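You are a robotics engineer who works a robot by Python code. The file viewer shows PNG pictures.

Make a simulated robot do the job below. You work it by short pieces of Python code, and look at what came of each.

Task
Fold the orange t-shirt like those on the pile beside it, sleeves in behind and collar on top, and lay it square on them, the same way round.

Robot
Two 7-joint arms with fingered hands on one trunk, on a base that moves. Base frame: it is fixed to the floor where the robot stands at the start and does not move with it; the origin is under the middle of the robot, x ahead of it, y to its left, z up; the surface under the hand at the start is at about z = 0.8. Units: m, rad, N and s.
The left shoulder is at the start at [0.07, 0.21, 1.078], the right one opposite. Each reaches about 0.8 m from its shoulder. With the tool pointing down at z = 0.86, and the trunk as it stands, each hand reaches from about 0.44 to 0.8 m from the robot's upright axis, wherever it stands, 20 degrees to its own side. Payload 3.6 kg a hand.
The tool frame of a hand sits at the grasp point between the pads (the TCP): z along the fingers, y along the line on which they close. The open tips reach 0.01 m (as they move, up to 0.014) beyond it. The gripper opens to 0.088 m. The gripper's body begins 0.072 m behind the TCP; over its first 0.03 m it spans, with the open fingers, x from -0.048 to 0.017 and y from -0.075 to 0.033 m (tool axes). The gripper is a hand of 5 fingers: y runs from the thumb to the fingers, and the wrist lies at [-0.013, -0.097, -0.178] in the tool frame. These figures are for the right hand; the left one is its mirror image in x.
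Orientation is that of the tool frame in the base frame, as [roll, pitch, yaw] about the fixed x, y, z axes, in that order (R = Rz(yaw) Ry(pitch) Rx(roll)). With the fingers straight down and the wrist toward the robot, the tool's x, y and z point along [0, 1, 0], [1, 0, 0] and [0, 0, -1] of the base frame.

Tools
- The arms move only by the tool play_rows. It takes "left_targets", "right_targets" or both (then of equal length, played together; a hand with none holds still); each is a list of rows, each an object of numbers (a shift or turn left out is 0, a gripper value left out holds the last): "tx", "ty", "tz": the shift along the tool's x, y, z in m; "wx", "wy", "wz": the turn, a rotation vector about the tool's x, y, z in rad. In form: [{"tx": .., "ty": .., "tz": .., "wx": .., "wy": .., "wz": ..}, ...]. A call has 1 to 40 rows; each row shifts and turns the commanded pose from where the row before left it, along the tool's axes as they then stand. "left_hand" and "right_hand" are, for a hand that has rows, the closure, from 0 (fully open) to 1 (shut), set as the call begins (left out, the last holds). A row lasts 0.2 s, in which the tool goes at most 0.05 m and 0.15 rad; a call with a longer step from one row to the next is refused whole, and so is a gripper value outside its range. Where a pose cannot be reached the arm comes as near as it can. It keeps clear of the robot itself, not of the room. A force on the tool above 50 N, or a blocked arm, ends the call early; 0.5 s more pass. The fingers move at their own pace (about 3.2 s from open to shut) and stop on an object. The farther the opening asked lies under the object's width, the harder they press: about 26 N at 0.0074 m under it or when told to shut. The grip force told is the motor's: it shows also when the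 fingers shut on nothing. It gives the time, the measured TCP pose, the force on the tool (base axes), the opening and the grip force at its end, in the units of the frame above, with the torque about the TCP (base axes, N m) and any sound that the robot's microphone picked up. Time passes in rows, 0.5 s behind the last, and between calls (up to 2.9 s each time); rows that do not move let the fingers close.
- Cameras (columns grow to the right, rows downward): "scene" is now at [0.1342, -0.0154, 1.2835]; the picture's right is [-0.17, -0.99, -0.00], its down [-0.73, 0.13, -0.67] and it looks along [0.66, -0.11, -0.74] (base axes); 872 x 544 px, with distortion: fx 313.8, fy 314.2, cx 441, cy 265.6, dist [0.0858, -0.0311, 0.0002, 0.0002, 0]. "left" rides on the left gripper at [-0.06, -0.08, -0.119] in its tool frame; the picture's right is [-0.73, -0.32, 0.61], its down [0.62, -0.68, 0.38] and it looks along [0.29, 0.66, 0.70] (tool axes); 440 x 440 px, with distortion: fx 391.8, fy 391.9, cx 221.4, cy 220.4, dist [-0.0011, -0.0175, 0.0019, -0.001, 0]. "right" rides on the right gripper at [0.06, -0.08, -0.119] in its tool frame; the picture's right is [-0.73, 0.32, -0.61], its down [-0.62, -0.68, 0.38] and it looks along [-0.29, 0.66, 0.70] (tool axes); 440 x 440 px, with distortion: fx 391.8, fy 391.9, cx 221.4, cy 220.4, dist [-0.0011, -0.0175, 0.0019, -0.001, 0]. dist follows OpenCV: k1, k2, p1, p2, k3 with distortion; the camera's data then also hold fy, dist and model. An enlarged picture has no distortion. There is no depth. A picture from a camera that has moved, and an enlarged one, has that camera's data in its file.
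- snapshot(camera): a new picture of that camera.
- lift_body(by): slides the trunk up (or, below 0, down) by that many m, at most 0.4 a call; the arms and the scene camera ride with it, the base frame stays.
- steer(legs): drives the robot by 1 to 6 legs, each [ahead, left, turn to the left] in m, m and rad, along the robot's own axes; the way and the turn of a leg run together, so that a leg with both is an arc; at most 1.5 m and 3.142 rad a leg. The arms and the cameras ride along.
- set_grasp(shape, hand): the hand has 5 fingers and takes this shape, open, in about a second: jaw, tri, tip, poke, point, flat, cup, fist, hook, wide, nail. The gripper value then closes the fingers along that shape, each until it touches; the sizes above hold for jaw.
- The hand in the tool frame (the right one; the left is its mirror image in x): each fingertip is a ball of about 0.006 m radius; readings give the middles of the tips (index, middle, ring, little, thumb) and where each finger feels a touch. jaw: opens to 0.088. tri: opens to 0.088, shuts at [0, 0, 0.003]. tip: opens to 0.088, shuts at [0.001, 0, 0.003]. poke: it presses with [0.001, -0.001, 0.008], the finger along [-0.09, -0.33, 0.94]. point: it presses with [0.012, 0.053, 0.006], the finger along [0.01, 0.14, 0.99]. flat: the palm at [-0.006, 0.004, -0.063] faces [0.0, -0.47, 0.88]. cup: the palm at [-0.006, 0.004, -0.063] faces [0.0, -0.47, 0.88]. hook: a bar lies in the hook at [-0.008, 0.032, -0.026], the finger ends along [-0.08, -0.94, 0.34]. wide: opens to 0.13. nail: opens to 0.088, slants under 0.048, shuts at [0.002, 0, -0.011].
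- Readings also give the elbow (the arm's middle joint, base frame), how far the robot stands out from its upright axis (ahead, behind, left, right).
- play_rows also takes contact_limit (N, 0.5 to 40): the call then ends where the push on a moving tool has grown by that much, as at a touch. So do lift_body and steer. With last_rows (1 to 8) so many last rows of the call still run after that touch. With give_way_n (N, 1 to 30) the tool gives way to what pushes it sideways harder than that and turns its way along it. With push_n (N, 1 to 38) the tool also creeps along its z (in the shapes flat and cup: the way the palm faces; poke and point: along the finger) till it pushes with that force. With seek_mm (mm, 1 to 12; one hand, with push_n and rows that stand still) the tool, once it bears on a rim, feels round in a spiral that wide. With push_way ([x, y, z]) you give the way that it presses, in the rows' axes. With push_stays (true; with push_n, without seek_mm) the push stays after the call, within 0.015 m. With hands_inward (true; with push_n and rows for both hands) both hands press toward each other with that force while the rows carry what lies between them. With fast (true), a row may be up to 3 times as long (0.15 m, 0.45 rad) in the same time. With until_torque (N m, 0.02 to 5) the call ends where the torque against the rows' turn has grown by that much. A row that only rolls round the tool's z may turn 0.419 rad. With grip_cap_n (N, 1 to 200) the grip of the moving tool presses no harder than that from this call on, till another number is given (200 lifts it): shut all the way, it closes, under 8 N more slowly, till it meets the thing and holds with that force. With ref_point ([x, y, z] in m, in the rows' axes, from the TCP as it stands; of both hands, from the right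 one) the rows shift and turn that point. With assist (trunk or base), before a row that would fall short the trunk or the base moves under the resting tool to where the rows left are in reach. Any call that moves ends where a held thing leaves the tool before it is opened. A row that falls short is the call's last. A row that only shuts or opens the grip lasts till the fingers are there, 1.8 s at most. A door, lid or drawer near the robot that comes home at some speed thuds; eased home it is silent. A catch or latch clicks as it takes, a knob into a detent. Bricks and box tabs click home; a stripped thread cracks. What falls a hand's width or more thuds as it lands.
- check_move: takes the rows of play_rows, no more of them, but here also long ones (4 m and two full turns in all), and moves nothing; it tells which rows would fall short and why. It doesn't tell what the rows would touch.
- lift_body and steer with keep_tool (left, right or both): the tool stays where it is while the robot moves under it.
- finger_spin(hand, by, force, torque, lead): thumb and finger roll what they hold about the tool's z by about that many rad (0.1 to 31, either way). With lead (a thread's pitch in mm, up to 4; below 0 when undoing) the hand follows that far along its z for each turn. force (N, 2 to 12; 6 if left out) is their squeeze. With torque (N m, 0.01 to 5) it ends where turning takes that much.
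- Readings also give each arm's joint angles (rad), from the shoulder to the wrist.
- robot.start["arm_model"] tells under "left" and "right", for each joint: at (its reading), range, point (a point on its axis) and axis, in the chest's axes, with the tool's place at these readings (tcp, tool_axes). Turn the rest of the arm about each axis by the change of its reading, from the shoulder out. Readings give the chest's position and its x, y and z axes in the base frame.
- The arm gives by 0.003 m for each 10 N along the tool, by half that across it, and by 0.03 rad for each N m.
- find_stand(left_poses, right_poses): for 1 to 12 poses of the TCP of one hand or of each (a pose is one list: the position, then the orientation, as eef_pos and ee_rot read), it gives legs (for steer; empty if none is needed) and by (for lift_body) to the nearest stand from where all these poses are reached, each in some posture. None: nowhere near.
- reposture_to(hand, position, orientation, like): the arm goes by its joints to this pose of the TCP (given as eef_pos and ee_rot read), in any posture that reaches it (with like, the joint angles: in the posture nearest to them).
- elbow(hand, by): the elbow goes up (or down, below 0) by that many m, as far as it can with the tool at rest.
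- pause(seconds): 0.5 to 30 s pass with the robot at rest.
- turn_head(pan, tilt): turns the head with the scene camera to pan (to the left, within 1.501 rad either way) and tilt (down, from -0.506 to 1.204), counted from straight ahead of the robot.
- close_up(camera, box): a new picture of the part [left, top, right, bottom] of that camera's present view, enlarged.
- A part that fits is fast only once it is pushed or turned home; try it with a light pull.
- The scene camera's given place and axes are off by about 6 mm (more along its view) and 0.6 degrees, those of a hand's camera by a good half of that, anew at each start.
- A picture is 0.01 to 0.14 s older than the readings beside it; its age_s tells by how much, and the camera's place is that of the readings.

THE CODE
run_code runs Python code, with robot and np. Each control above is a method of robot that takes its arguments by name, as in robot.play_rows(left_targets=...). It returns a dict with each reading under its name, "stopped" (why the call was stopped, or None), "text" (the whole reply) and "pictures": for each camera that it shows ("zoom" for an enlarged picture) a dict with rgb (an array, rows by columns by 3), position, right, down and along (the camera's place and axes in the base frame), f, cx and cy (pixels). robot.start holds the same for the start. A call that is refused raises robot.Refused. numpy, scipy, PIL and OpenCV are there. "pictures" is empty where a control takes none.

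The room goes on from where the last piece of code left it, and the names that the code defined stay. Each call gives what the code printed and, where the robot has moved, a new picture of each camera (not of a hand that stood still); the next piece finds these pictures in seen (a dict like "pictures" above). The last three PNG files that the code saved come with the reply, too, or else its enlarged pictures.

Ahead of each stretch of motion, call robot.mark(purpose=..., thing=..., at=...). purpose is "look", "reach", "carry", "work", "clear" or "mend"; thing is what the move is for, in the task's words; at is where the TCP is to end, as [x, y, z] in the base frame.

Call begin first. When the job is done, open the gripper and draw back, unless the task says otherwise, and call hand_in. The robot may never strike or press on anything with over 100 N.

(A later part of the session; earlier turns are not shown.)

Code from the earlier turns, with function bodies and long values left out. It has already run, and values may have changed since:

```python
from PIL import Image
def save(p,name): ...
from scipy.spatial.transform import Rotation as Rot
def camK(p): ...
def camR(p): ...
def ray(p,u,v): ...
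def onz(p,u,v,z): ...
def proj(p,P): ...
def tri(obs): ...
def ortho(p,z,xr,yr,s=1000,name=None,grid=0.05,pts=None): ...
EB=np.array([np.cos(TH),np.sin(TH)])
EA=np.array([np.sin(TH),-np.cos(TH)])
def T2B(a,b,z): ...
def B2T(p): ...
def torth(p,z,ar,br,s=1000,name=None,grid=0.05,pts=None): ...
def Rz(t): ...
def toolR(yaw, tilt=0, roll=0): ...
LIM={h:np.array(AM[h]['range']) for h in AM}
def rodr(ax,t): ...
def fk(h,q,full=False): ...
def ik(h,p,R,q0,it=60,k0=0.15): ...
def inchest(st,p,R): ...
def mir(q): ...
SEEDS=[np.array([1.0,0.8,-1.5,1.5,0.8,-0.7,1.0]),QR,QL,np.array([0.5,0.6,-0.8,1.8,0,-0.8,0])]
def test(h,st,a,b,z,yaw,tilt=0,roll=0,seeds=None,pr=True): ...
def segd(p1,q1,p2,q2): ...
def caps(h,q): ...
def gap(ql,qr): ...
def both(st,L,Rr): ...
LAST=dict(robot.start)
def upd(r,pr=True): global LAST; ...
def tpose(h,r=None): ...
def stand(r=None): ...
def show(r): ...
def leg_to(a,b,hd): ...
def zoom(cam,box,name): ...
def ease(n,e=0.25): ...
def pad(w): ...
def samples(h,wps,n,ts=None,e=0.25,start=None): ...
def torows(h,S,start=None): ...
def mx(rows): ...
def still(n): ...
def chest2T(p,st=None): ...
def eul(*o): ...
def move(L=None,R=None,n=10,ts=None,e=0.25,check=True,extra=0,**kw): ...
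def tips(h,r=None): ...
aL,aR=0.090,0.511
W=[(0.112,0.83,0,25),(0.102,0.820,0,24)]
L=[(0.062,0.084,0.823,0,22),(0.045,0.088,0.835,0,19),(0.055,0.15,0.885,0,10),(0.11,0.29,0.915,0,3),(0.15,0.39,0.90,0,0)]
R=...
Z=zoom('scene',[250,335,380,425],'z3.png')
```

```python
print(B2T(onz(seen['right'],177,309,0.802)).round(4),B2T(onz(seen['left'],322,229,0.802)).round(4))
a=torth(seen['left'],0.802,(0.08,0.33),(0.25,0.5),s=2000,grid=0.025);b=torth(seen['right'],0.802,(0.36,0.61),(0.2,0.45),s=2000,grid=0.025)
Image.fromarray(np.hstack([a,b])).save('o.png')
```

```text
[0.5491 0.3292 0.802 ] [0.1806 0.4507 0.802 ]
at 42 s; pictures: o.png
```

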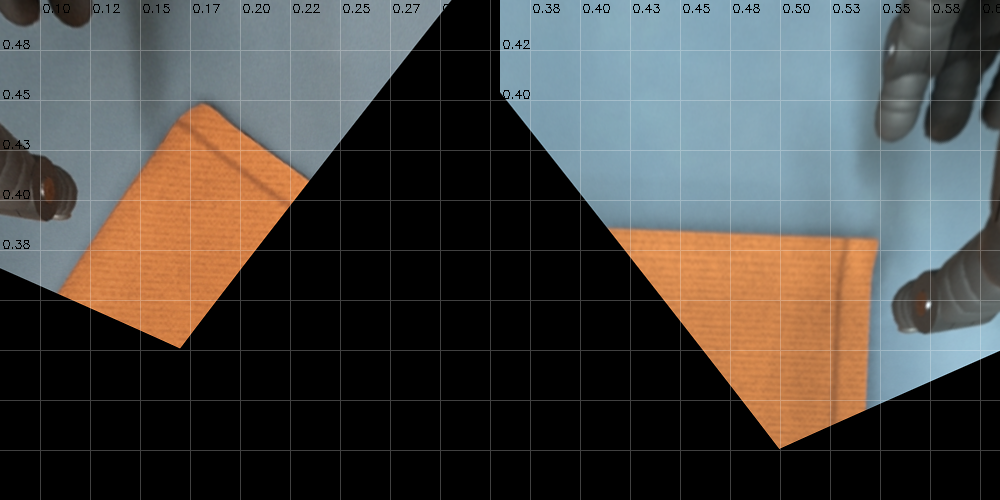

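```python
robot.mark(purpose='reach',thing='orange t-shirt, far sleeve and far hem corner',at=T2B(0.188,0.418,0.811).tolist())
r=move(L=[(0.183,0.414,0.845,-2,0),(0.188,0.418,0.815,-2,0)],R=[(0.518,0.313,0.845,-2,0),(0.518,0.316,0.815,-2,0)],n=8,e=0.3)
r=upd(robot.play_rows(left_targets=still(5),right_targets=still(5),push_n=7))
r=upd(robot.play_rows(left_targets=still(9),right_targets=still(9),push_n=7,left_hand=1.0,right_hand=1.0))
Z=zoom('scene',[250,225,560,445],'z1.png');torth(Z,0.803,(0,0.62),(0,0.52),s=1500,name='o.png');
```

```text
t 44.5 stopped None stand [ 0.306 -0.282  0.302  1.176]
  l [0.188, 0.417, 0.816, -1.693, -0.32, -0.229] F [-0.3, 0.0, 0.3] w 0.0394 g 0.0 q [1.32, 0.26, -1.75, 0.84, 1.04, -0.73, 0.87]
  r [0.518, 0.316, 0.815, -1.979, -0.206, -0.229] F [-0.2, 0.5, 1.3] w 0.0389 g 0.1 q [1.05, 0.78, -1.4, 1.55, 0.64, -0.98, 1.04]
t 46.2 stopped None stand [ 0.306 -0.282  0.302  1.176]
  l [0.188, 0.418, 0.811, -1.578, -0.091, -0.286] F [0.7, 0.7, 7.0] w 0.0396 g 0.1 q [1.3, 0.25, -1.75, 0.81, 1.04, -0.71, 0.86]
  r [0.518, 0.316, 0.811, -1.921, -0.206, -0.115] F [0.0, 0.2, 4.9] w 0.0396 g 0.0 q [1.05, 0.77, -1.4, 1.54, 0.64, -0.97, 1.04]
t 50.4 stopped None stand [ 0.306 -0.282  0.302  1.176]
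  l [0.189, 0.417, 0.81, -1.693, -0.206, -0.286] F [-1.7, 0.1, 7.0] w 0.0 g 26.1 q [1.3, 0.24, -1.74, 0.8, 1.05, -0.71, 0.85]
  r [0.518, 0.316, 0.811, -1.921, -0.023, -0.115] F [-0.1, -0.1, 7.1] w 0.0 g 24.9 q [1.04, 0.77, -1.4, 1.54, 0.64, -0.97, 1.04]
at 50 s; pictures: scene, right, left, z1.png, o.png
```

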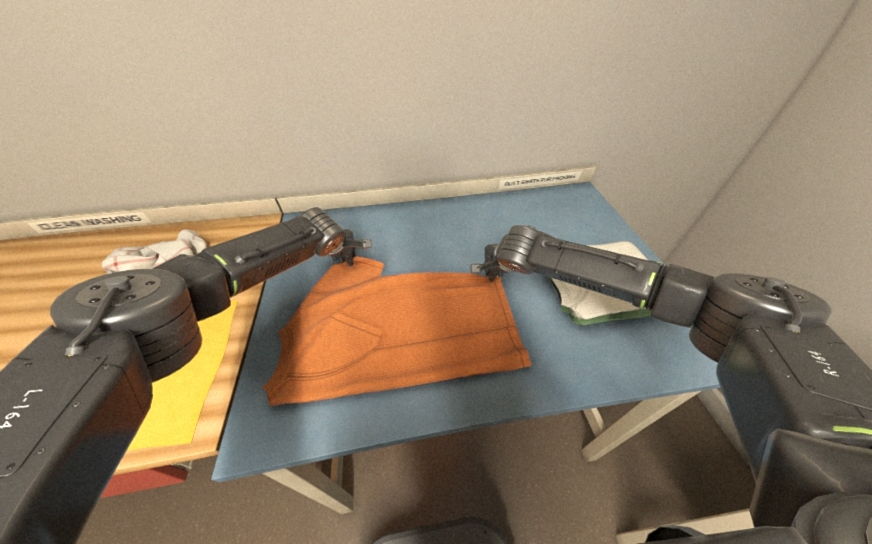

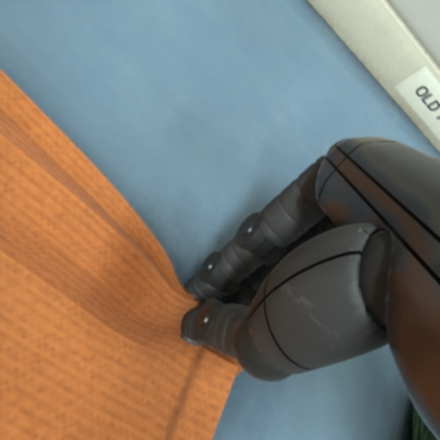

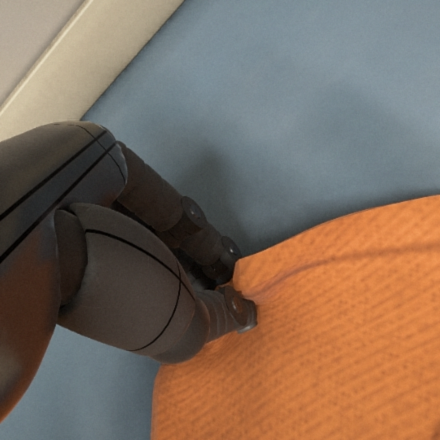

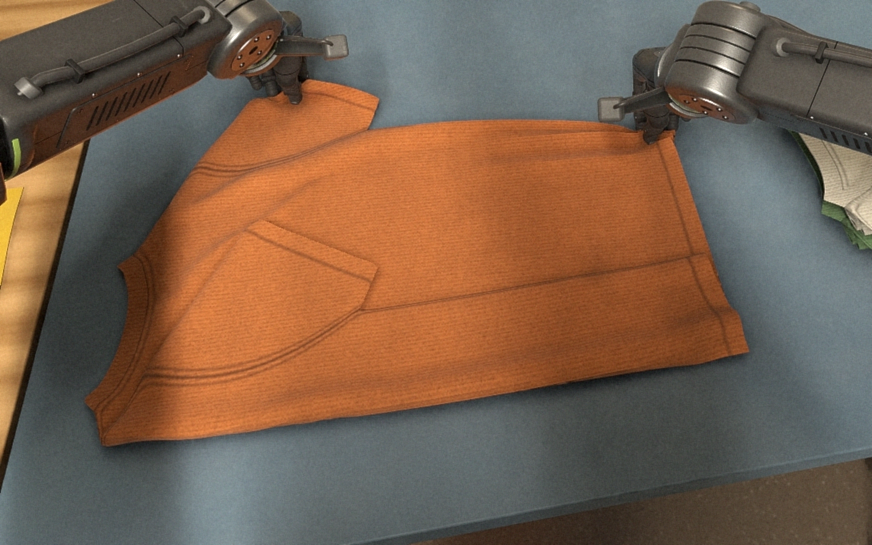

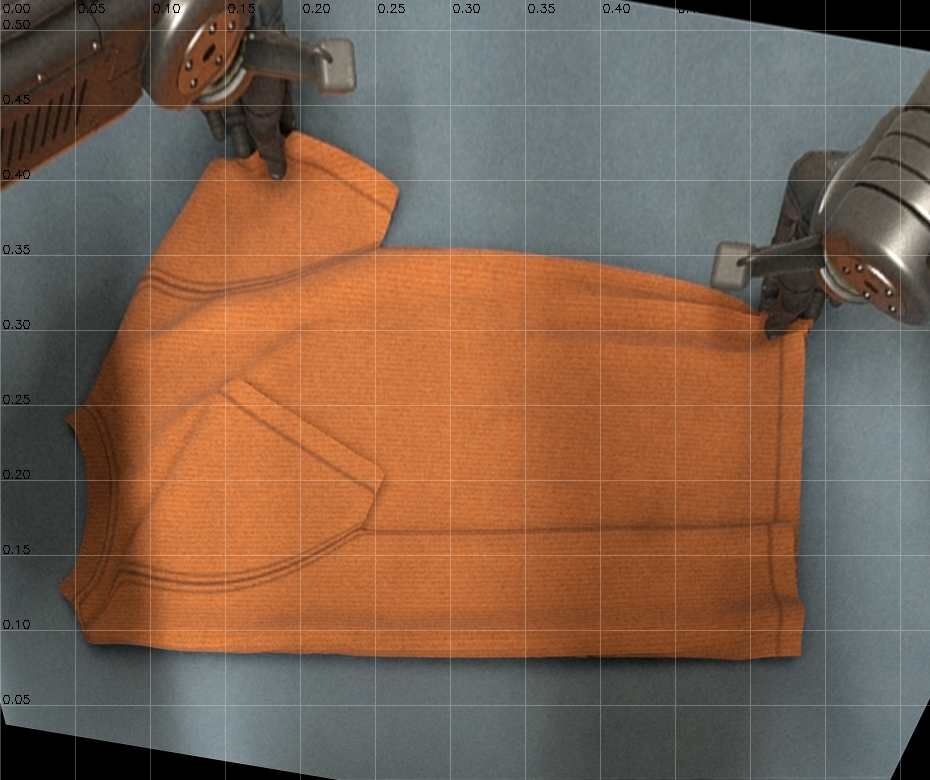

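```python
def arc(p0,p1,H,o0,o1,k=8):
    p0=np.array(p0,float);p1=np.array(p1,float);out=[]
    for t in np.arange(1,k+1)/k:
        u=(1-np.cos(np.pi*t))/2;p=p0+(p1-p0)*u;p[2]=p0[2]+(p1[2]-p0[2])*t+H*np.sin(np.pi*t)
        out.append(tuple(p)+tuple(np.array(o0)+(np.array(o1,float)-o0)*t))
    return out
L=arc(tpose('left')[:3],(0.183,0.160,0.829),0.095,(-2,0),(-2,28));R=arc(tpose('right')[:3],(0.517,0.244,0.828),0.026,(-2,0),(-2,38))
robot.mark(purpose='work',thing='orange t-shirt: fold the second side and sleeve in',at=T2B(0.183,0.160,0.829).tolist())
r=move(L=L,R=R,n=22,ts=np.linspace(0,1,9),e=0.15,extra=1)
Z=zoom('scene',[250,225,560,445],'z1.png');torth(Z,0.808,(0,0.62),(0,0.42),s=1500,name='o.png');
```

```text
t 56.0 stopped None stand [ 0.306 -0.282  0.302  1.178]
  l [0.181, 0.161, 0.825, -2.211, 28.109, 0.13] F [-0.6, -0.5, -0.4] w 0.0 g 26.2 q [0.85, 0.83, -1.73, 2.2, -0.42, -1.38, 1.74]
  r [0.516, 0.244, 0.825, -2.512, 37.792, 0.218] F [-0.8, 0.5, 1.0] w 0.0 g 26.4 q [0.62, 0.95, -1.36, 1.96, -0.61, -1.06, 1.8]
at 56 s; pictures: scene, right, left, z1.png, o.png
```

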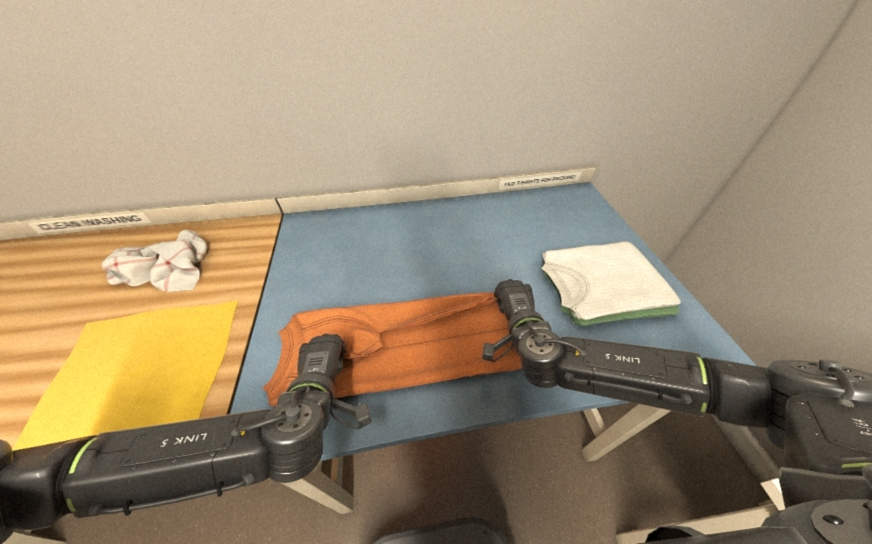

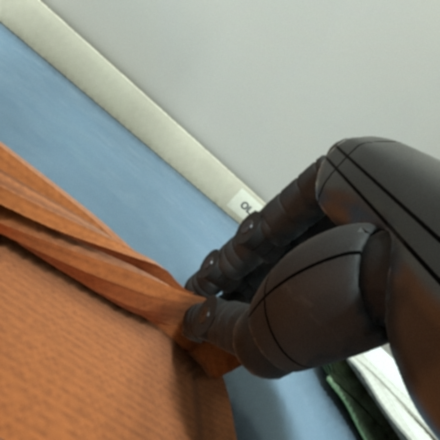

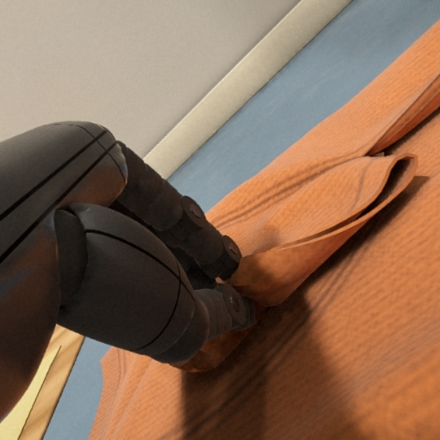

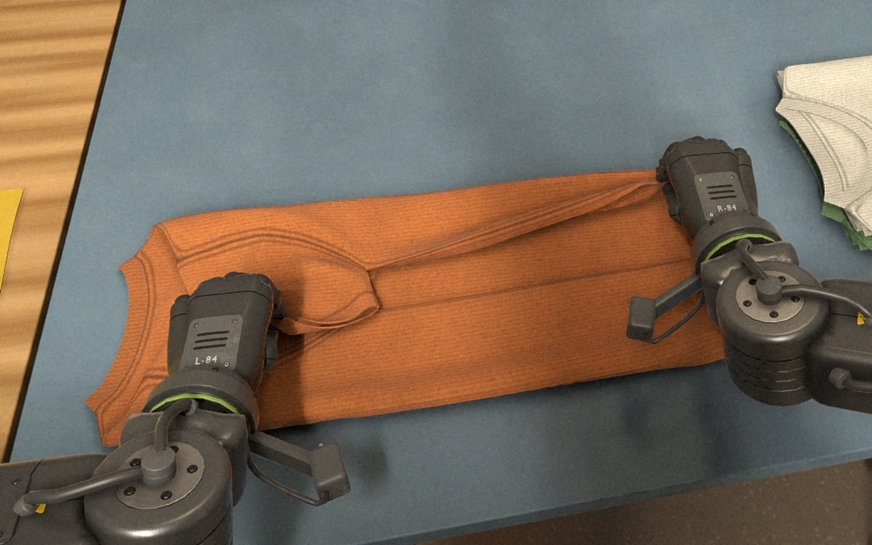

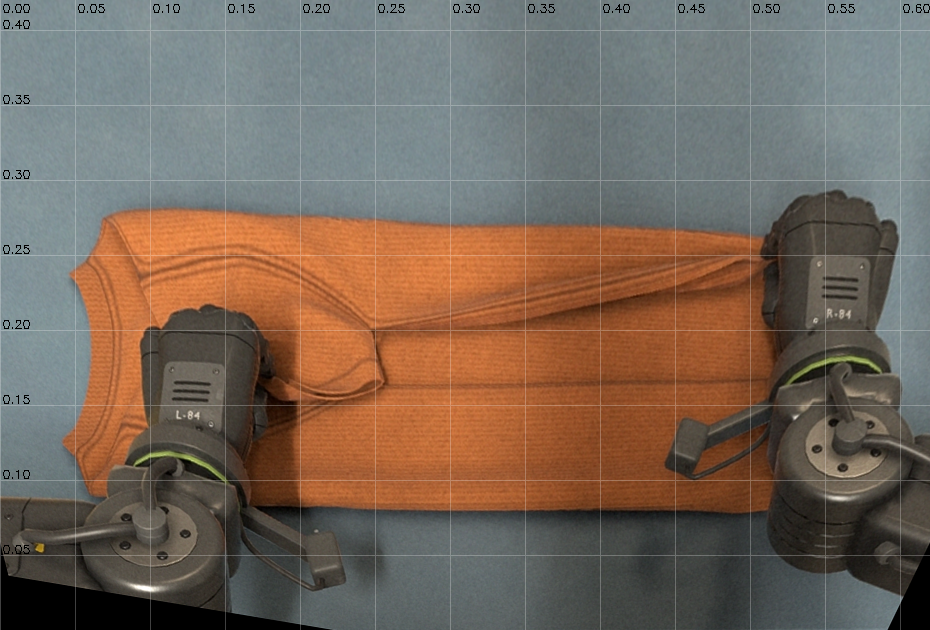

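```python
robot.mark(purpose='clear',thing='orange t-shirt',at=T2B(0.183,0.13,0.86).tolist())
r=move(L=[(0.182,0.155,0.832,-2,26)],R=[(0.517,0.238,0.829,-2,36)],n=4,left_hand=0.68,right_hand=0.68)
Z=zoom('scene',[250,265,560,445],'z1.png')
```

```text
t 57.4 stopped None stand [ 0.306 -0.282  0.302  1.177]
  l [0.181, 0.155, 0.832, -2.377, 26.218, 0.383] F [-0.4, -0.3, -0.8] w 0.0292 g 0.0 q [0.75, 0.85, -1.59, 2.24, -0.38, -1.37, 1.62]
  r [0.517, 0.238, 0.829, -1.822, 36.016, -0.071] F [-0.9, 0.5, 0.0] w 0.0301 g 0.1 q [0.63, 0.98, -1.36, 1.99, -0.55, -1.06, 1.76]
at 57 s; pictures: scene, right, left, z1.png
```

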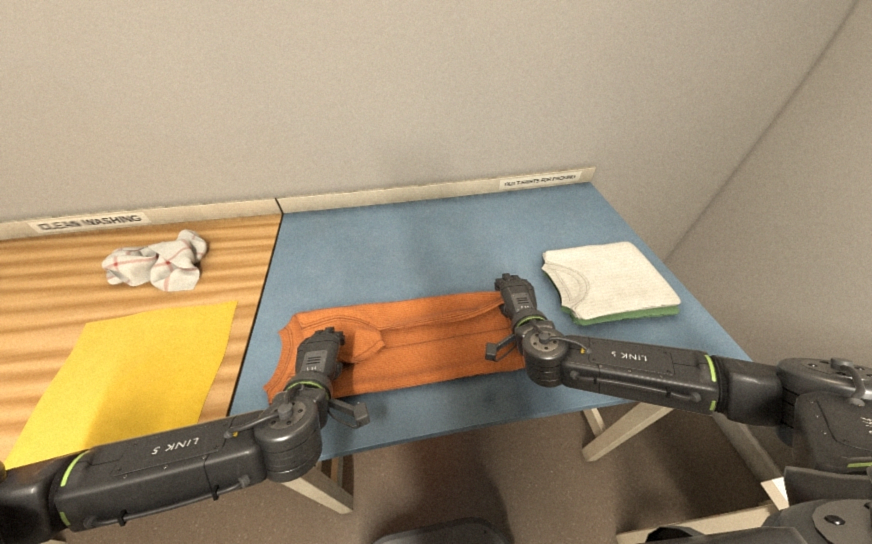

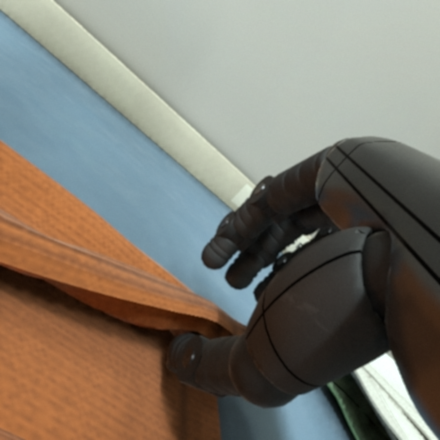

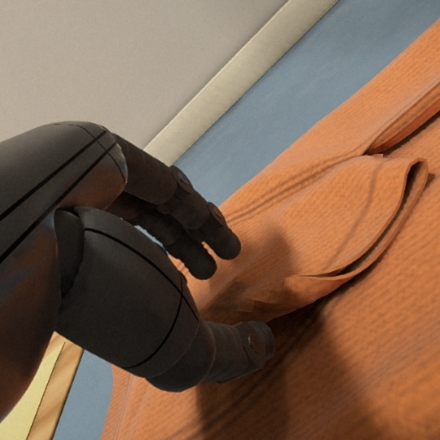

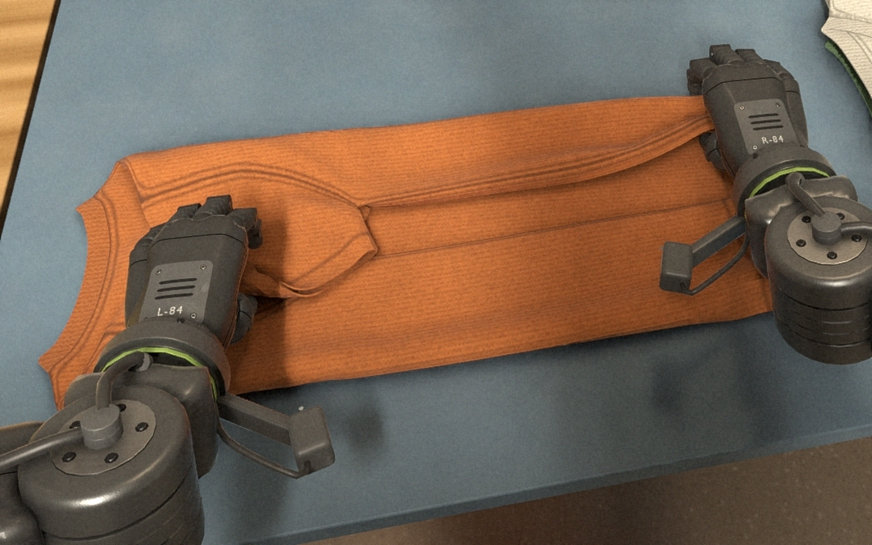

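```python
L=[(0.181,0.125,0.838,-2,20),(0.185,0.115,0.862,-4,10),(0.20,0.16,0.93,-15,0),(0.24,0.22,0.99,-30,0)]
R=[(0.519,0.205,0.830,-2,32),(0.525,0.188,0.845,0,24),(0.55,0.20,0.90,15,8),(0.57,0.235,0.94,40,0)]
robot.mark(purpose='clear',thing='orange t-shirt',at=T2B(0.24,0.22,0.99).tolist())
r=move(L=L,R=R,n=18,ts=[0,0.25,0.42,0.72,1],e=0.15,left_hand=0.55,right_hand=0.55)
Z=zoom('scene',[250,265,560,445],'z1.png');torth(Z,0.808,(0,0.62),(0,0.36),s=1500,name='o.png');
```

```text
left hand would fall short: row 8, 9, 10, 11, 12, 13, 14, 15, 16, 17, 18 (row 8: joint 6 at its end (1 is at the shoulder); short by 0.007 m and 0.035 rad; another posture of the arm reaches the last pose; with assist the robot looks for a place from which the rows are in reach)
left fingertips at the last pose, as now bent (base frame): [[0.621, -0.117, 0.987], [0.631, -0.107, 0.987], [0.642, -0.097, 0.99], [0.651, -0.09, 0.999], [0.595, -0.084, 0.988]]
right fingertips at the last pose, as now bent (base frame): [[0.551, -0.408, 0.936], [0.557, -0.421, 0.936], [0.563, -0.435, 0.938], [0.57, -0.445, 0.949], [0.516, -0.43, 0.937]]
Traceback (most recent call last):
  File "code28", line 5, in <module>
    r=move(L=L,R=R,n=18,ts=[0,0.25,0.42,0.72,1],e=0.15,left_hand=0.55,right_hand=0.55)
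  File "code13", line 11, in move
    if 'fall short' in c['text']: print(c['text']);raise RuntimeError('falls short')
                                                   ^^^^^^^^^^^^^^^^^^^^^^^^^^^^^^^^^
RuntimeError: falls short
at 57 s; pictures: scene
```

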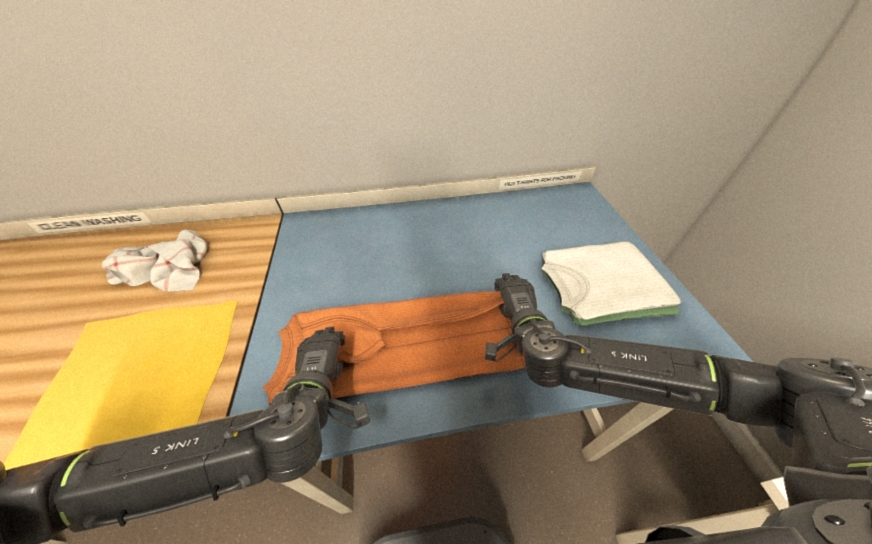

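```python
def chk(L=None,R=None,n=10,ts=None,e=0.25):
    a={}
    if L is not None: a['left_targets']=torows('left',samples('left',L,n,ts,e))
    if R is not None: a['right_targets']=torows('right',samples('right',R,n,ts,e))
    t=robot.check_move(**a)['text'];t=[l for l in t.split('\n') if 'fingertips' not in l];print([mx(v) for v in a.values()],t)
for L in ([(0.178,0.125,0.838,-10,18),(0.178,0.118,0.858,-22,10),(0.19,0.17,0.92,-40,0),(0.22,0.23,0.97,-55,0)],
          [(0.178,0.125,0.838,-15,18),(0.175,0.118,0.858,-30,10),(0.18,0.18,0.91,-50,0),(0.20,0.25,0.96,-60,0)]):
    chk(L=L,R=R,n=18,ts=[0,0.25,0.42,0.72,1],e=0.15)
```

```text
[(np.float64(0.021), np.float64(0.103)), (np.float64(0.015), np.float64(0.108))] ['every row is in reach']
[(np.float64(0.021), np.float64(0.12)), (np.float64(0.015), np.float64(0.108))] ['every row is in reach']
at 57 s; pictures: scene
```

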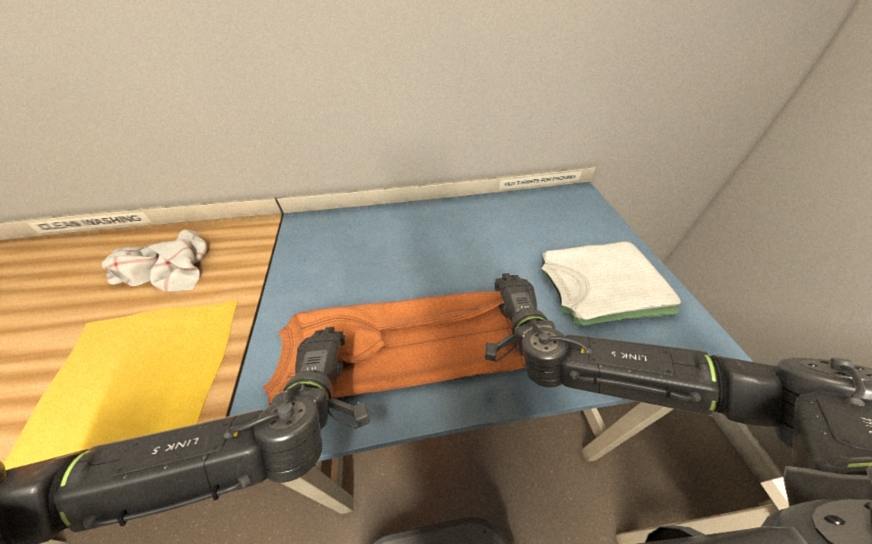

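```python
L=[(0.178,0.125,0.838,-10,18),(0.178,0.118,0.858,-22,10),(0.19,0.17,0.92,-40,0),(0.22,0.23,0.97,-55,0)]
r=move(L=L,R=R,n=18,ts=[0,0.25,0.42,0.72,1],e=0.15,left_hand=0.55,right_hand=0.55)
Z=zoom('scene',[250,265,560,445],'z1.png');torth(Z,0.808,(0,0.62),(0,0.36),s=1500,name='o.png');
```

```text
t 61.5 stopped None stand [ 0.306 -0.282  0.302  1.177]
  l [0.22, 0.231, 0.97, -54.977, -0.091, -0.401] F [0.1, 0.2, -0.4] w 0.0394 g 0.1 q [1.41, 0.8, -1.45, 1.87, 1.4, -0.96, 0.12]
  r [0.57, 0.235, 0.94, 40.306, 0.091, -0.115] F [0.1, 0.4, 0.4] w 0.039 g 0.1 q [1.2, 1.21, -1.31, 1.86, 1.48, -0.88, -0.09]
at 61 s; pictures: scene, right, left, z1.png, o.png
```

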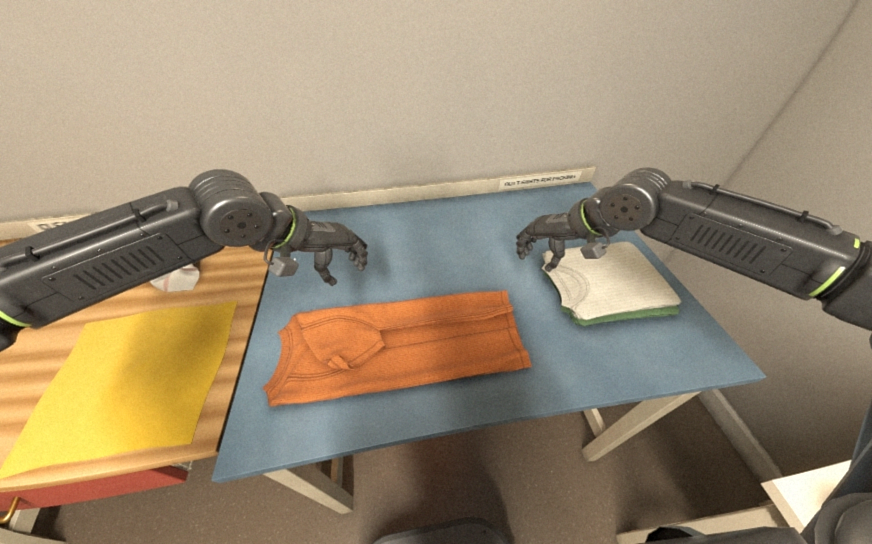

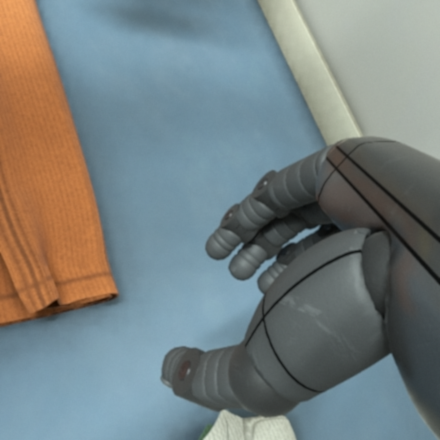

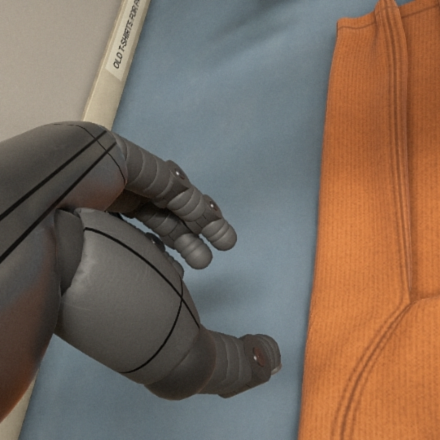

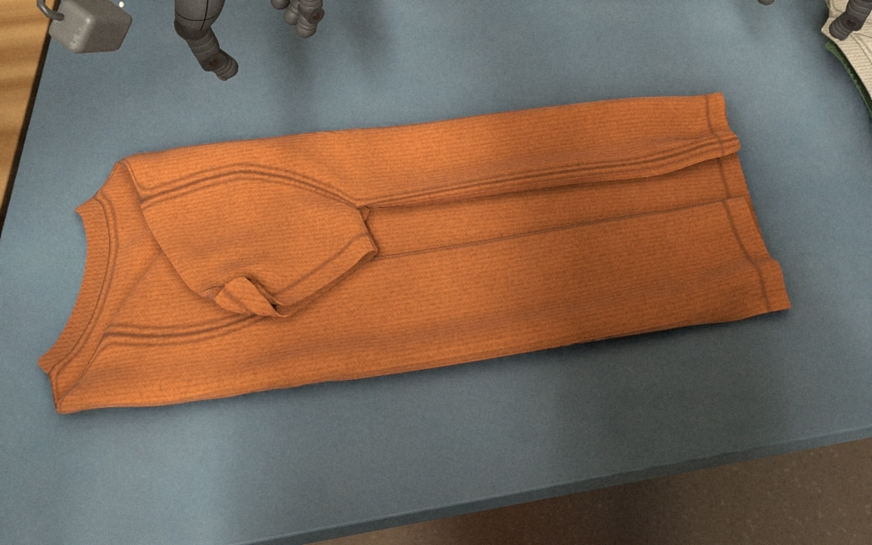

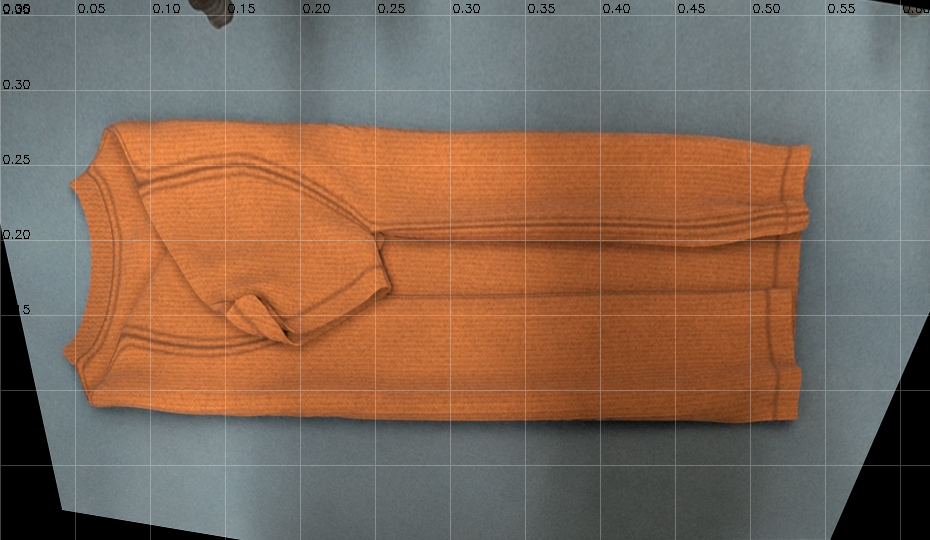

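```python
Z=zoom('scene',[305,315,405,385],'z1.png');Z=zoom('scene',[460,280,560,380],'z2.png')
a=zoom('right',[0,230,140,370],'z3.png');b=zoom('left',[310,0,440,130],'z3.png')
Image.fromarray(np.hstack([a['rgb'],b['rgb']])).save('z3.png')
```

```text
at 61 s; pictures: z1.png, z2.png, z3.png
```

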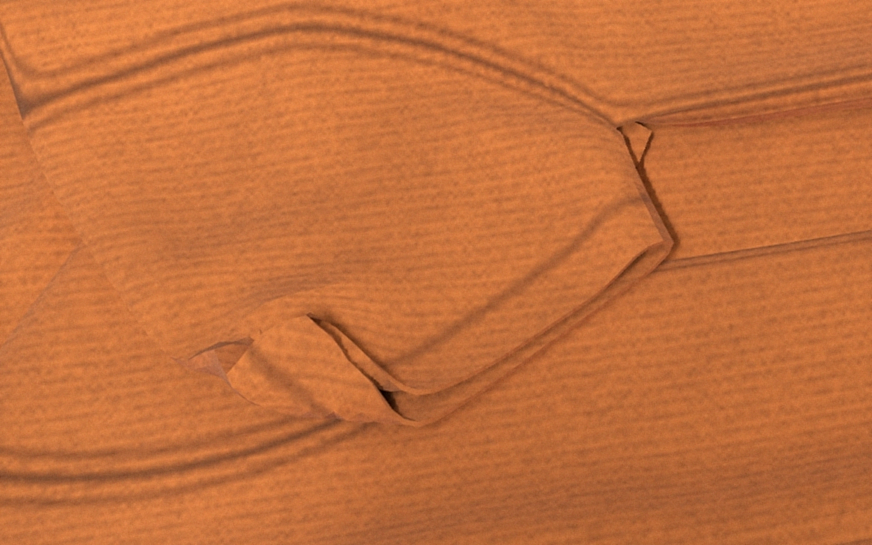

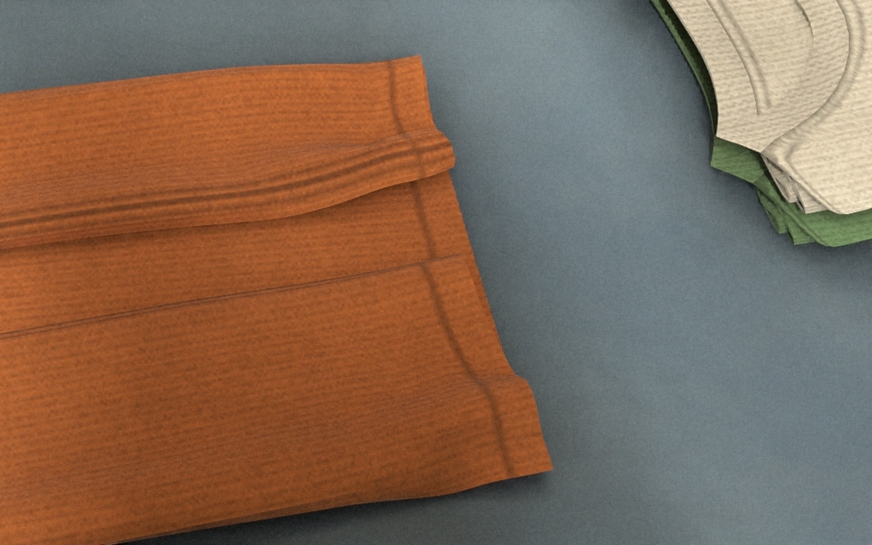

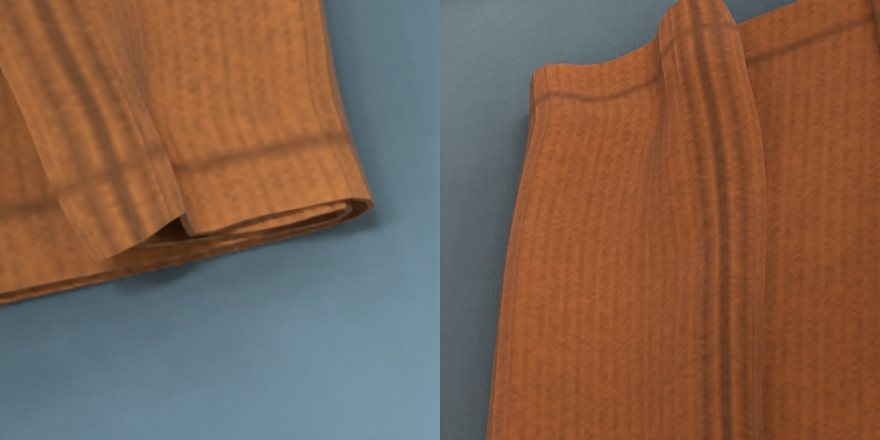

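```python
S2=dict(seen)
robot.mark(purpose='look',thing='room beside the table for the drive to the pile',at=list(LAST['right_eef_pos']))
r=upd(robot.turn_head(pan=-0.95,tilt=1.1))
```

```text
t 63.0 stopped None stand [ 0.306 -0.282  0.302  1.177]
  l [0.22, 0.231, 0.97, -54.977, -0.091, -0.286] F [0.0, 0.0, -0.1] w 0.0394 g 0.1 q [1.41, 0.8, -1.45, 1.87, 1.4, -0.96, 0.12]
  r [0.57, 0.235, 0.94, 40.307, 0.206, -0.115] F [-0.1, 0.4, 0.3] w 0.039 g 0.1 q [1.2, 1.21, -1.31, 1.86, 1.47, -0.88, -0.09]
at 63 s; pictures: scene
```

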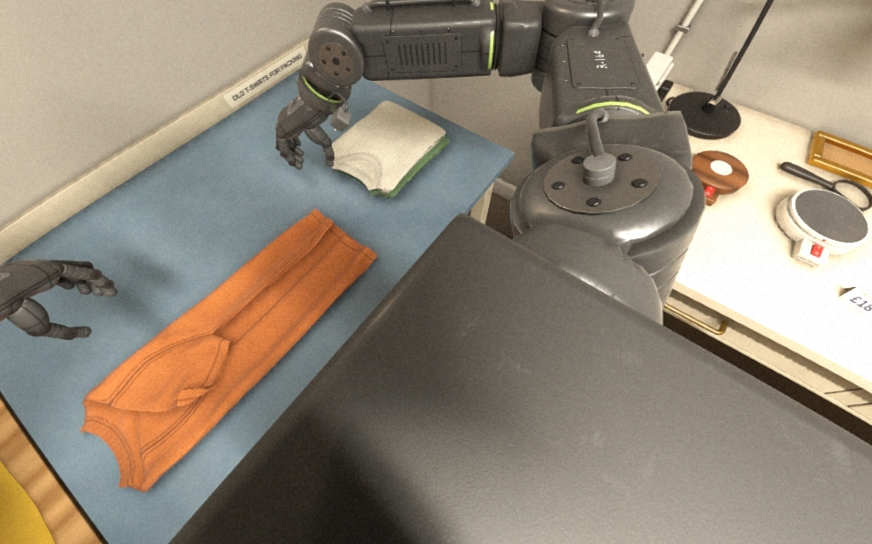

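```python
S3=dict(seen);s3=S3['scene']
for nm,(u,v,zs) in dict(edge1=(677,283,(0.7,0.75,0.8)),edge2=(871,382,(0.7,0.75,0.8)),handle=(720,333,(0.65,0.7)),lampbase=(705,115,(0.72,0.77,0.82)),back=(760,115,(0.7,0.75,0.8)),pole=(772,0,(0.9,1.0,1.1,1.2)),hot=(822,215,(0.8,0.85))).items():
    print(nm,[B2T(onz(s3,u,v,z)).round(2).tolist() for z in zs])
print([B2T(onz(S2['scene'],762,483,z)).round(3).tolist() for z in (0.7,0.75,0.8)])
Z=zoom('scene',[620,0,872,200],'z1.png')
print(s3['position'],B2T(s3['position']))
```

```text
edge1 [[0.9, -0.45, 0.7], [0.86, -0.43, 0.75], [0.82, -0.41, 0.8]]
edge2 [[0.91, -0.81, 0.7], [0.87, -0.76, 0.75], [0.83, -0.72, 0.8]]
handle [[0.88, -0.58, 0.65], [0.84, -0.55, 0.7]]
lampbase [[1.45, -0.33, 0.72], [1.37, -0.32, 0.77], [1.28, -0.31, 0.82]]
back [[1.58, -0.46, 0.7], [1.48, -0.44, 0.75], [1.39, -0.42, 0.8]]
pole [[1.7, -0.3, 0.9], [1.41, -0.28, 1.0], [1.12, -0.26, 1.1], [0.83, -0.23, 1.2]]
hot [[1.15, -0.59, 0.8], [1.08, -0.56, 0.85]]
[[0.887, -0.136, 0.7], [0.846, -0.137, 0.75], [0.804, -0.138, 0.8]]
[ 0.1795 -0.1021  1.3628] [ 0.3582728  -0.19327303  1.3628    ]
at 63 s; pictures: z1.png
```

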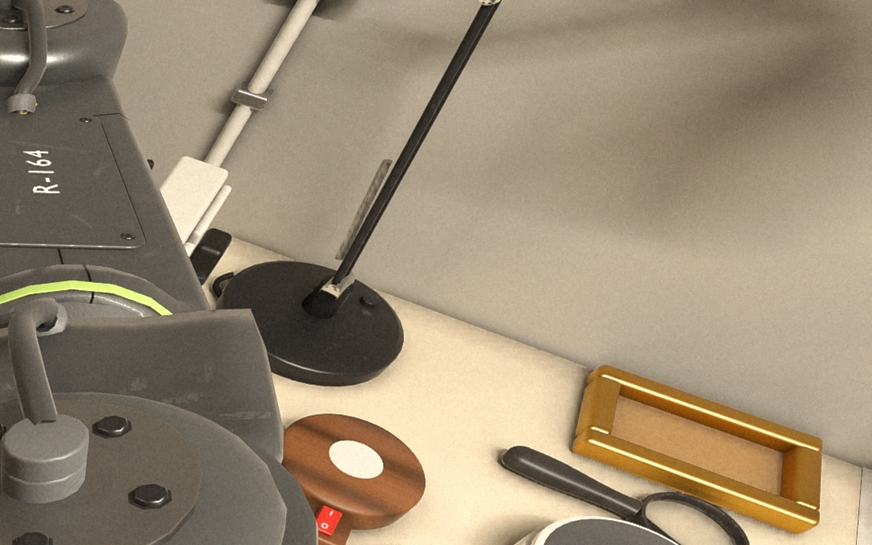

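```python
import time,itertools
def poseR(yaw,tilt=0,lean=0,axis=(0,1)):
    # lean: deg about a horizontal axis (table axes a,b), applied after yaw and tilt
    ax=np.r_[axis[0]*EA+axis[1]*EB,0];return Rot.from_rotvec(ax*np.radians(lean)).as_matrix()@toolR(yaw,tilt)
def score(h,st,pos,R,seed=None):
    p,Rc=inchest(st,T2B(*pos),R);q,e,m,pts=ik(h,p,Rc,SEEDS[0] if seed is None else seed,it=40)
    m=m.copy();m[3]=min(LIM[h][3,1]-q[3],q[3]-0.3)
    return (m.min() if e<0.002 else -e*5),q
t0=time.time()
print('END  lean>0 = hand leans to the right')
for st in [(0.49,-0.22,-25,1.15),(0.49,-0.22,-35,1.15),(0.49,-0.22,-35,1.25),(0.49,-0.22,-45,1.2)]:
    print(st)
    for lean in (0,20):
        print('  L end lean',lean,[(y,round(score('left',st,(0.86,0.315,0.86),poseR(y,0,lean))[0],2)) for y in (-60,-75,-90,-105,-120)])
        print('  R end lean',lean,[(y,round(score('right',st,(0.86,0.18,0.86),poseR(y,0,lean))[0],2)) for y in (15,0,-15,-30,-45,-60)])
    for lean in (0,20,40):
        print('  L top lean',lean,[(y,round(score('left',st,(0.63,0.315,1.08),poseR(y,0,lean))[0],2)) for y in (-60,-75,-90,-105,-120)])
        print('  R top lean',lean,[(y,round(score('right',st,(0.63,0.18,1.08),poseR(y,0,lean))[0],2)) for y in (15,0,-15,-30,-45,-60)])
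print(time.time()-t0)
```

```text
END  lean>0 = hand leans to the right
(0.49, -0.22, -25, 1.15)
  L end lean 0 [(-60, np.float64(0.33)), (-75, np.float64(0.31)), (-90, np.float64(-0.01)), (-105, np.float64(-0.14)), (-120, np.float64(-0.26))]
  R end lean 0 [(15, np.float64(0.64)), (0, np.float64(0.51)), (-15, np.float64(0.34)), (-30, np.float64(0.17)), (-45, np.float64(0.09)), (-60, np.float64(0.11))]
  L end lean 20 [(-60, np.float64(-0.55)), (-75, np.float64(-0.43)), (-90, np.float64(-0.25)), (-105, np.float64(-0.37)), (-120, np.float64(-0.49))]
  R end lean 20 [(15, np.float64(0.78)), (0, np.float64(0.72)), (-15, np.float64(0.6)), (-30, np.float64(0.41)), (-45, np.float64(0.26)), (-60, np.float64(0.17))]
  L top lean 0 [(-60, np.float64(0.29)), (-75, np.float64(0.31)), (-90, np.float64(0.29)), (-105, np.float64(0.21)), (-120, np.float64(0.11))]
  R top lean 0 [(15, np.float64(0.3)), (0, np.float64(0.28)), (-15, np.float64(0.27)), (-30, np.float64(0.24)), (-45, np.float64(0.21)), (-60, np.float64(0.15))]
  L top lean 20 [(-60, np.float64(0.2)), (-75, np.float64(0.19)), (-90, np.float64(0.15)), (-105, np.float64(0.07)), (-120, np.float64(-0.1))]
  R top lean 20 [(15, np.float64(0.38)), (0, np.float64(0.31)), (-15, np.float64(0.28)), (-30, np.float64(0.27)), (-45, np.float64(0.25)), (-60, np.float64(0.22))]
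  L top lean 40 [(-60, np.float64(0.09)), (-75, np.float64(0.05)), (-90, np.float64(-0.03)), (-105, np.float64(-0.31)), (-120, np.float64(-1.01))]
  R top lean 40 [(15, np.float64(0.4)), (0, np.float64(0.37)), (-15, np.float64(0.35)), (-30, np.float64(0.29)), (-45, np.float64(0.27)), (-60, np.float64(0.25))]
(0.49, -0.22, -35, 1.15)
  L end lean 0 [(-60, np.float64(0.52)), (-75, np.float64(0.61)), (-90, np.float64(0.59)), (-105, np.float64(0.38)), (-120, np.float64(-0.04))]
  R end lean 0 [(15, np.float64(0.63)), (0, np.float64(0.52)), (-15, np.float64(0.36)), (-30, np.float64(0.22)), (-45, np.float64(0.14)), (-60, np.float64(0.14))]
  L end lean 20 [(-60, np.float64(0.28)), (-75, np.float64(0.21)), (-90, np.float64(-0.05)), (-105, np.float64(-0.18)), (-120, np.float64(-0.29))]
  R end lean 20 [(15, np.float64(0.69)), (0, np.float64(0.7)), (-15, np.float64(0.57)), (-30, np.float64(0.41)), (-45, np.float64(0.28)), (-60, np.float64(0.21))]
  L top lean 0 [(-60, np.float64(0.23)), (-75, np.float64(0.27)), (-90, np.float64(0.26)), (-105, np.float64(0.2)), (-120, np.float64(0.11))]
  R top lean 0 [(15, np.float64(0.32)), (0, np.float64(0.3)), (-15, np.float64(0.29)), (-30, np.float64(0.26)), (-45, np.float64(0.21)), (-60, np.float64(0.14))]
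  L top lean 20 [(-60, np.float64(0.17)), (-75, np.float64(0.16)), (-90, np.float64(0.13)), (-105, np.float64(0.08)), (-120, np.float64(-0.01))]
  R top lean 20 [(15, np.float64(0.41)), (0, np.float64(0.34)), (-15, np.float64(0.31)), (-30, np.float64(0.29)), (-45, np.float64(0.27)), (-60, np.float64(0.22))]
  L top lean 40 [(-60, np.float64(0.09)), (-75, np.float64(0.07)), (-90, np.float64(0.01)), (-105, np.float64(-0.11)), (-120, np.float64(-0.53))]
  R top lean 40 [(15, np.float64(0.56)), (0, np.float64(0.47)), (-15, np.float64(0.37)), (-30, np.float64(0.32)), (-45, np.float64(0.3)), (-60, np.float64(0.26))]
(0.49, -0.22, -35, 1.25)
  L end lean 0 [(-60, np.float64(0.56)), (-75, np.float64(0.49)), (-90, np.float64(0.27)), (-105, np.float64(-0.08)), (-120, np.float64(-0.2))]
  R end lean 0 [(15, np.float64(0.83)), (0, np.float64(0.69)), (-15, np.float64(0.5)), (-30, np.float64(0.31)), (-45, np.float64(0.15)), (-60, np.float64(0.07))]
  L end lean 20 [(-60, np.float64(-0.06)), (-75, np.float64(-0.11)), (-90, np.float64(-0.18)), (-105, np.float64(-0.3)), (-120, np.float64(-0.41))]
  R end lean 20 [(15, np.float64(0.8)), (0, np.float64(0.89)), (-15, np.float64(0.76)), (-30, np.float64(0.57)), (-45, np.float64(0.38)), (-60, np.float64(0.25))]
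  L top lean 0 [(-60, np.float64(0.35)), (-75, np.float64(0.43)), (-90, np.float64(0.43)), (-105, np.float64(0.35)), (-120, np.float64(0.23))]
  R top lean 0 [(15, np.float64(0.32)), (0, np.float64(0.28)), (-15, np.float64(0.27)), (-30, np.float64(0.25)), (-45, np.float64(0.2)), (-60, np.float64(0.1))]
  L top lean 20 [(-60, np.float64(0.2)), (-75, np.float64(0.22)), (-90, np.float64(0.21)), (-105, np.float64(0.17)), (-120, np.float64(0.1))]
  R top lean 20 [(15, np.float64(0.48)), (0, np.float64(0.36)), (-15, np.float64(0.29)), (-30, np.float64(0.28)), (-45, np.float64(0.28)), (-60, np.float64(0.26))]
  L top lean 40 [(-60, np.float64(0.15)), (-75, np.float64(0.15)), (-90, np.float64(0.12)), (-105, np.float64(0.05)), (-120, np.float64(-0.07))]
  R top lean 40 [(15, np.float64(0.57)), (0, np.float64(0.52)), (-15, np.float64(0.42)), (-30, np.float64(0.33)), (-45, np.float64(0.3)), (-60, np.float64(0.29))]
(0.49, -0.22, -45, 1.2)
  L end lean 0 [(-60, np.float64(0.57)), (-75, np.float64(0.7)), (-90, np.float64(0.72)), (-105, np.float64(0.58)), (-120, np.float64(0.38))]
  R end lean 0 [(15, np.float64(0.72)), (0, np.float64(0.62)), (-15, np.float64(0.46)), (-30, np.float64(0.29)), (-45, np.float64(0.16)), (-60, np.float64(0.12))]
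  L end lean 20 [(-60, np.float64(0.33)), (-75, np.float64(0.38)), (-90, np.float64(0.36)), (-105, np.float64(-0.07)), (-120, np.float64(-0.14))]
  R end lean 20 [(15, np.float64(0.65)), (0, np.float64(0.73)), (-15, np.float64(0.64)), (-30, np.float64(0.48)), (-45, np.float64(0.34)), (-60, np.float64(0.24))]
  L top lean 0 [(-60, np.float64(0.23)), (-75, np.float64(0.31)), (-90, np.float64(0.31)), (-105, np.float64(0.25)), (-120, np.float64(0.15))]
  R top lean 0 [(15, np.float64(0.35)), (0, np.float64(0.31)), (-15, np.float64(0.29)), (-30, np.float64(0.21)), (-45, np.float64(0.1)), (-60, np.float64(0.0))]
  L top lean 20 [(-60, np.float64(0.1)), (-75, np.float64(0.11)), (-90, np.float64(0.1)), (-105, np.float64(0.08)), (-120, np.float64(0.03))]
  R top lean 20 [(15, np.float64(0.46)), (0, np.float64(0.38)), (-15, np.float64(0.33)), (-30, np.float64(0.3)), (-45, np.float64(0.28)), (-60, np.float64(0.22))]
  L top lean 40 [(-60, np.float64(0.09)), (-75, np.float64(0.08)), (-90, np.float64(0.05)), (-105, np.float64(0.01)), (-120, np.float64(-0.11))]
  R top lean 40 [(15, np.float64(0.65)), (0, np.float64(0.52)), (-15, np.float64(0.41)), (-30, np.float64(0.34)), (-45, np.float64(0.31)), (-60, np.float64(0.28))]
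1.852858543395996
at 63 s; pictures: none, as the robot has not moved
```

```python
for st in [(0.40,-0.28,15,1.2),(0.45,-0.26,30,1.2),(0.45,-0.26,30,1.28),(0.45,-0.26,45,1.25),(0.45,-0.33,30,1.25)]:
    print(st)
    for tilt in (0,15,25):
        print('  L tilt',tilt,[(y,round(float(score('left',st,(0.285,0.112,0.815),poseR(y,tilt))[0]),2)) for y in (30,45,60,75,90)])
        print('  R tilt',tilt,[(y,round(float(score('right',st,(0.285,0.245,0.815),poseR(y,tilt))[0]),2)) for y in (90,105,120,135,150)])
```

```text
(0.4, -0.28, 15, 1.2)
  L tilt 0 [(30, 0.04), (45, 0.06), (60, 0.07), (75, 0.06), (90, -0.04)]
  R tilt 0 [(90, 0.74), (105, 0.54), (120, 0.34), (135, 0.16), (150, -0.13)]
  L tilt 15 [(30, 0.11), (45, 0.07), (60, -0.16), (75, -0.66), (90, -0.58)]
  R tilt 15 [(90, 0.86), (105, 0.53), (120, 0.24), (135, -0.3), (150, -0.35)]
  L tilt 25 [(30, 0.21), (45, 0.13), (60, -0.07), (75, -0.65), (90, -1.23)]
  R tilt 25 [(90, 0.27), (105, 0.44), (120, 0.1), (135, -0.6), (150, -0.55)]
(0.45, -0.26, 30, 1.2)
  L tilt 0 [(30, 0.03), (45, 0.06), (60, 0.06), (75, 0.05), (90, 0.03)]
  R tilt 0 [(90, 0.85), (105, 0.72), (120, 0.52), (135, 0.33), (150, 0.17)]
  L tilt 15 [(30, 0.06), (45, 0.11), (60, 0.0), (75, -0.44), (90, -0.96)]
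  R tilt 15 [(90, 0.2), (105, 0.78), (120, 0.46), (135, 0.2), (150, -0.06)]
  L tilt 25 [(30, 0.19), (45, 0.19), (60, 0.03), (75, -0.4), (90, -0.99)]
  R tilt 25 [(90, 0.5), (105, 0.25), (120, 0.35), (135, 0.07), (150, -0.82)]
(0.45, -0.26, 30, 1.28)
  L tilt 0 [(30, -0.03), (45, -0.27), (60, -0.06), (75, -0.03), (90, -0.02)]
  R tilt 0 [(90, 0.76), (105, 0.79), (120, 0.55), (135, 0.34), (150, 0.15)]
  L tilt 15 [(30, 0.1), (45, 0.13), (60, 0.09), (75, -0.19), (90, -0.71)]
  R tilt 15 [(90, 0.34), (105, 0.21), (120, 0.41), (135, 0.11), (150, -0.35)]
  L tilt 25 [(30, 0.2), (45, 0.19), (60, 0.09), (75, -0.28), (90, -0.86)]
  R tilt 25 [(90, 0.63), (105, 0.35), (120, 0.35), (135, -0.27), (150, -0.56)]
(0.45, -0.26, 45, 1.25)
  L tilt 0 [(30, 0.04), (45, -0.11), (60, -0.04), (75, -0.19), (90, -0.45)]
  R tilt 0 [(90, 0.77), (105, 0.86), (120, 0.71), (135, 0.49), (150, 0.3)]
  L tilt 15 [(30, 0.1), (45, 0.09), (60, 0.02), (75, -0.44), (90, -0.97)]
  R tilt 15 [(90, 0.66), (105, 0.21), (120, 0.59), (135, 0.31), (150, 0.09)]
  L tilt 25 [(30, 0.21), (45, 0.18), (60, 0.03), (75, -0.53), (90, -1.13)]
  R tilt 25 [(90, 0.93), (105, 0.47), (120, 0.34), (135, 0.28), (150, -0.24)]
(0.45, -0.33, 30, 1.25)
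  L tilt 0 [(30, 0.07), (45, 0.0), (60, 0.01), (75, 0.0), (90, -0.06)]
  R tilt 0 [(90, 0.79), (105, 0.56), (120, 0.33), (135, -0.05), (150, -0.18)]
  L tilt 15 [(30, 0.05), (45, 0.02), (60, 0.0), (75, -0.44), (90, -0.94)]
  R tilt 15 [(90, 0.2), (105, 0.49), (120, -0.02), (135, -0.22), (150, -0.44)]
  L tilt 25 [(30, 0.15), (45, 0.12), (60, 0.0), (75, -0.58), (90, -0.88)]
  R tilt 25 [(90, 0.38), (105, 0.35), (120, -0.13), (135, -0.38), (150, -0.63)]
at 63 s; pictures: none, as the robot has not moved
```

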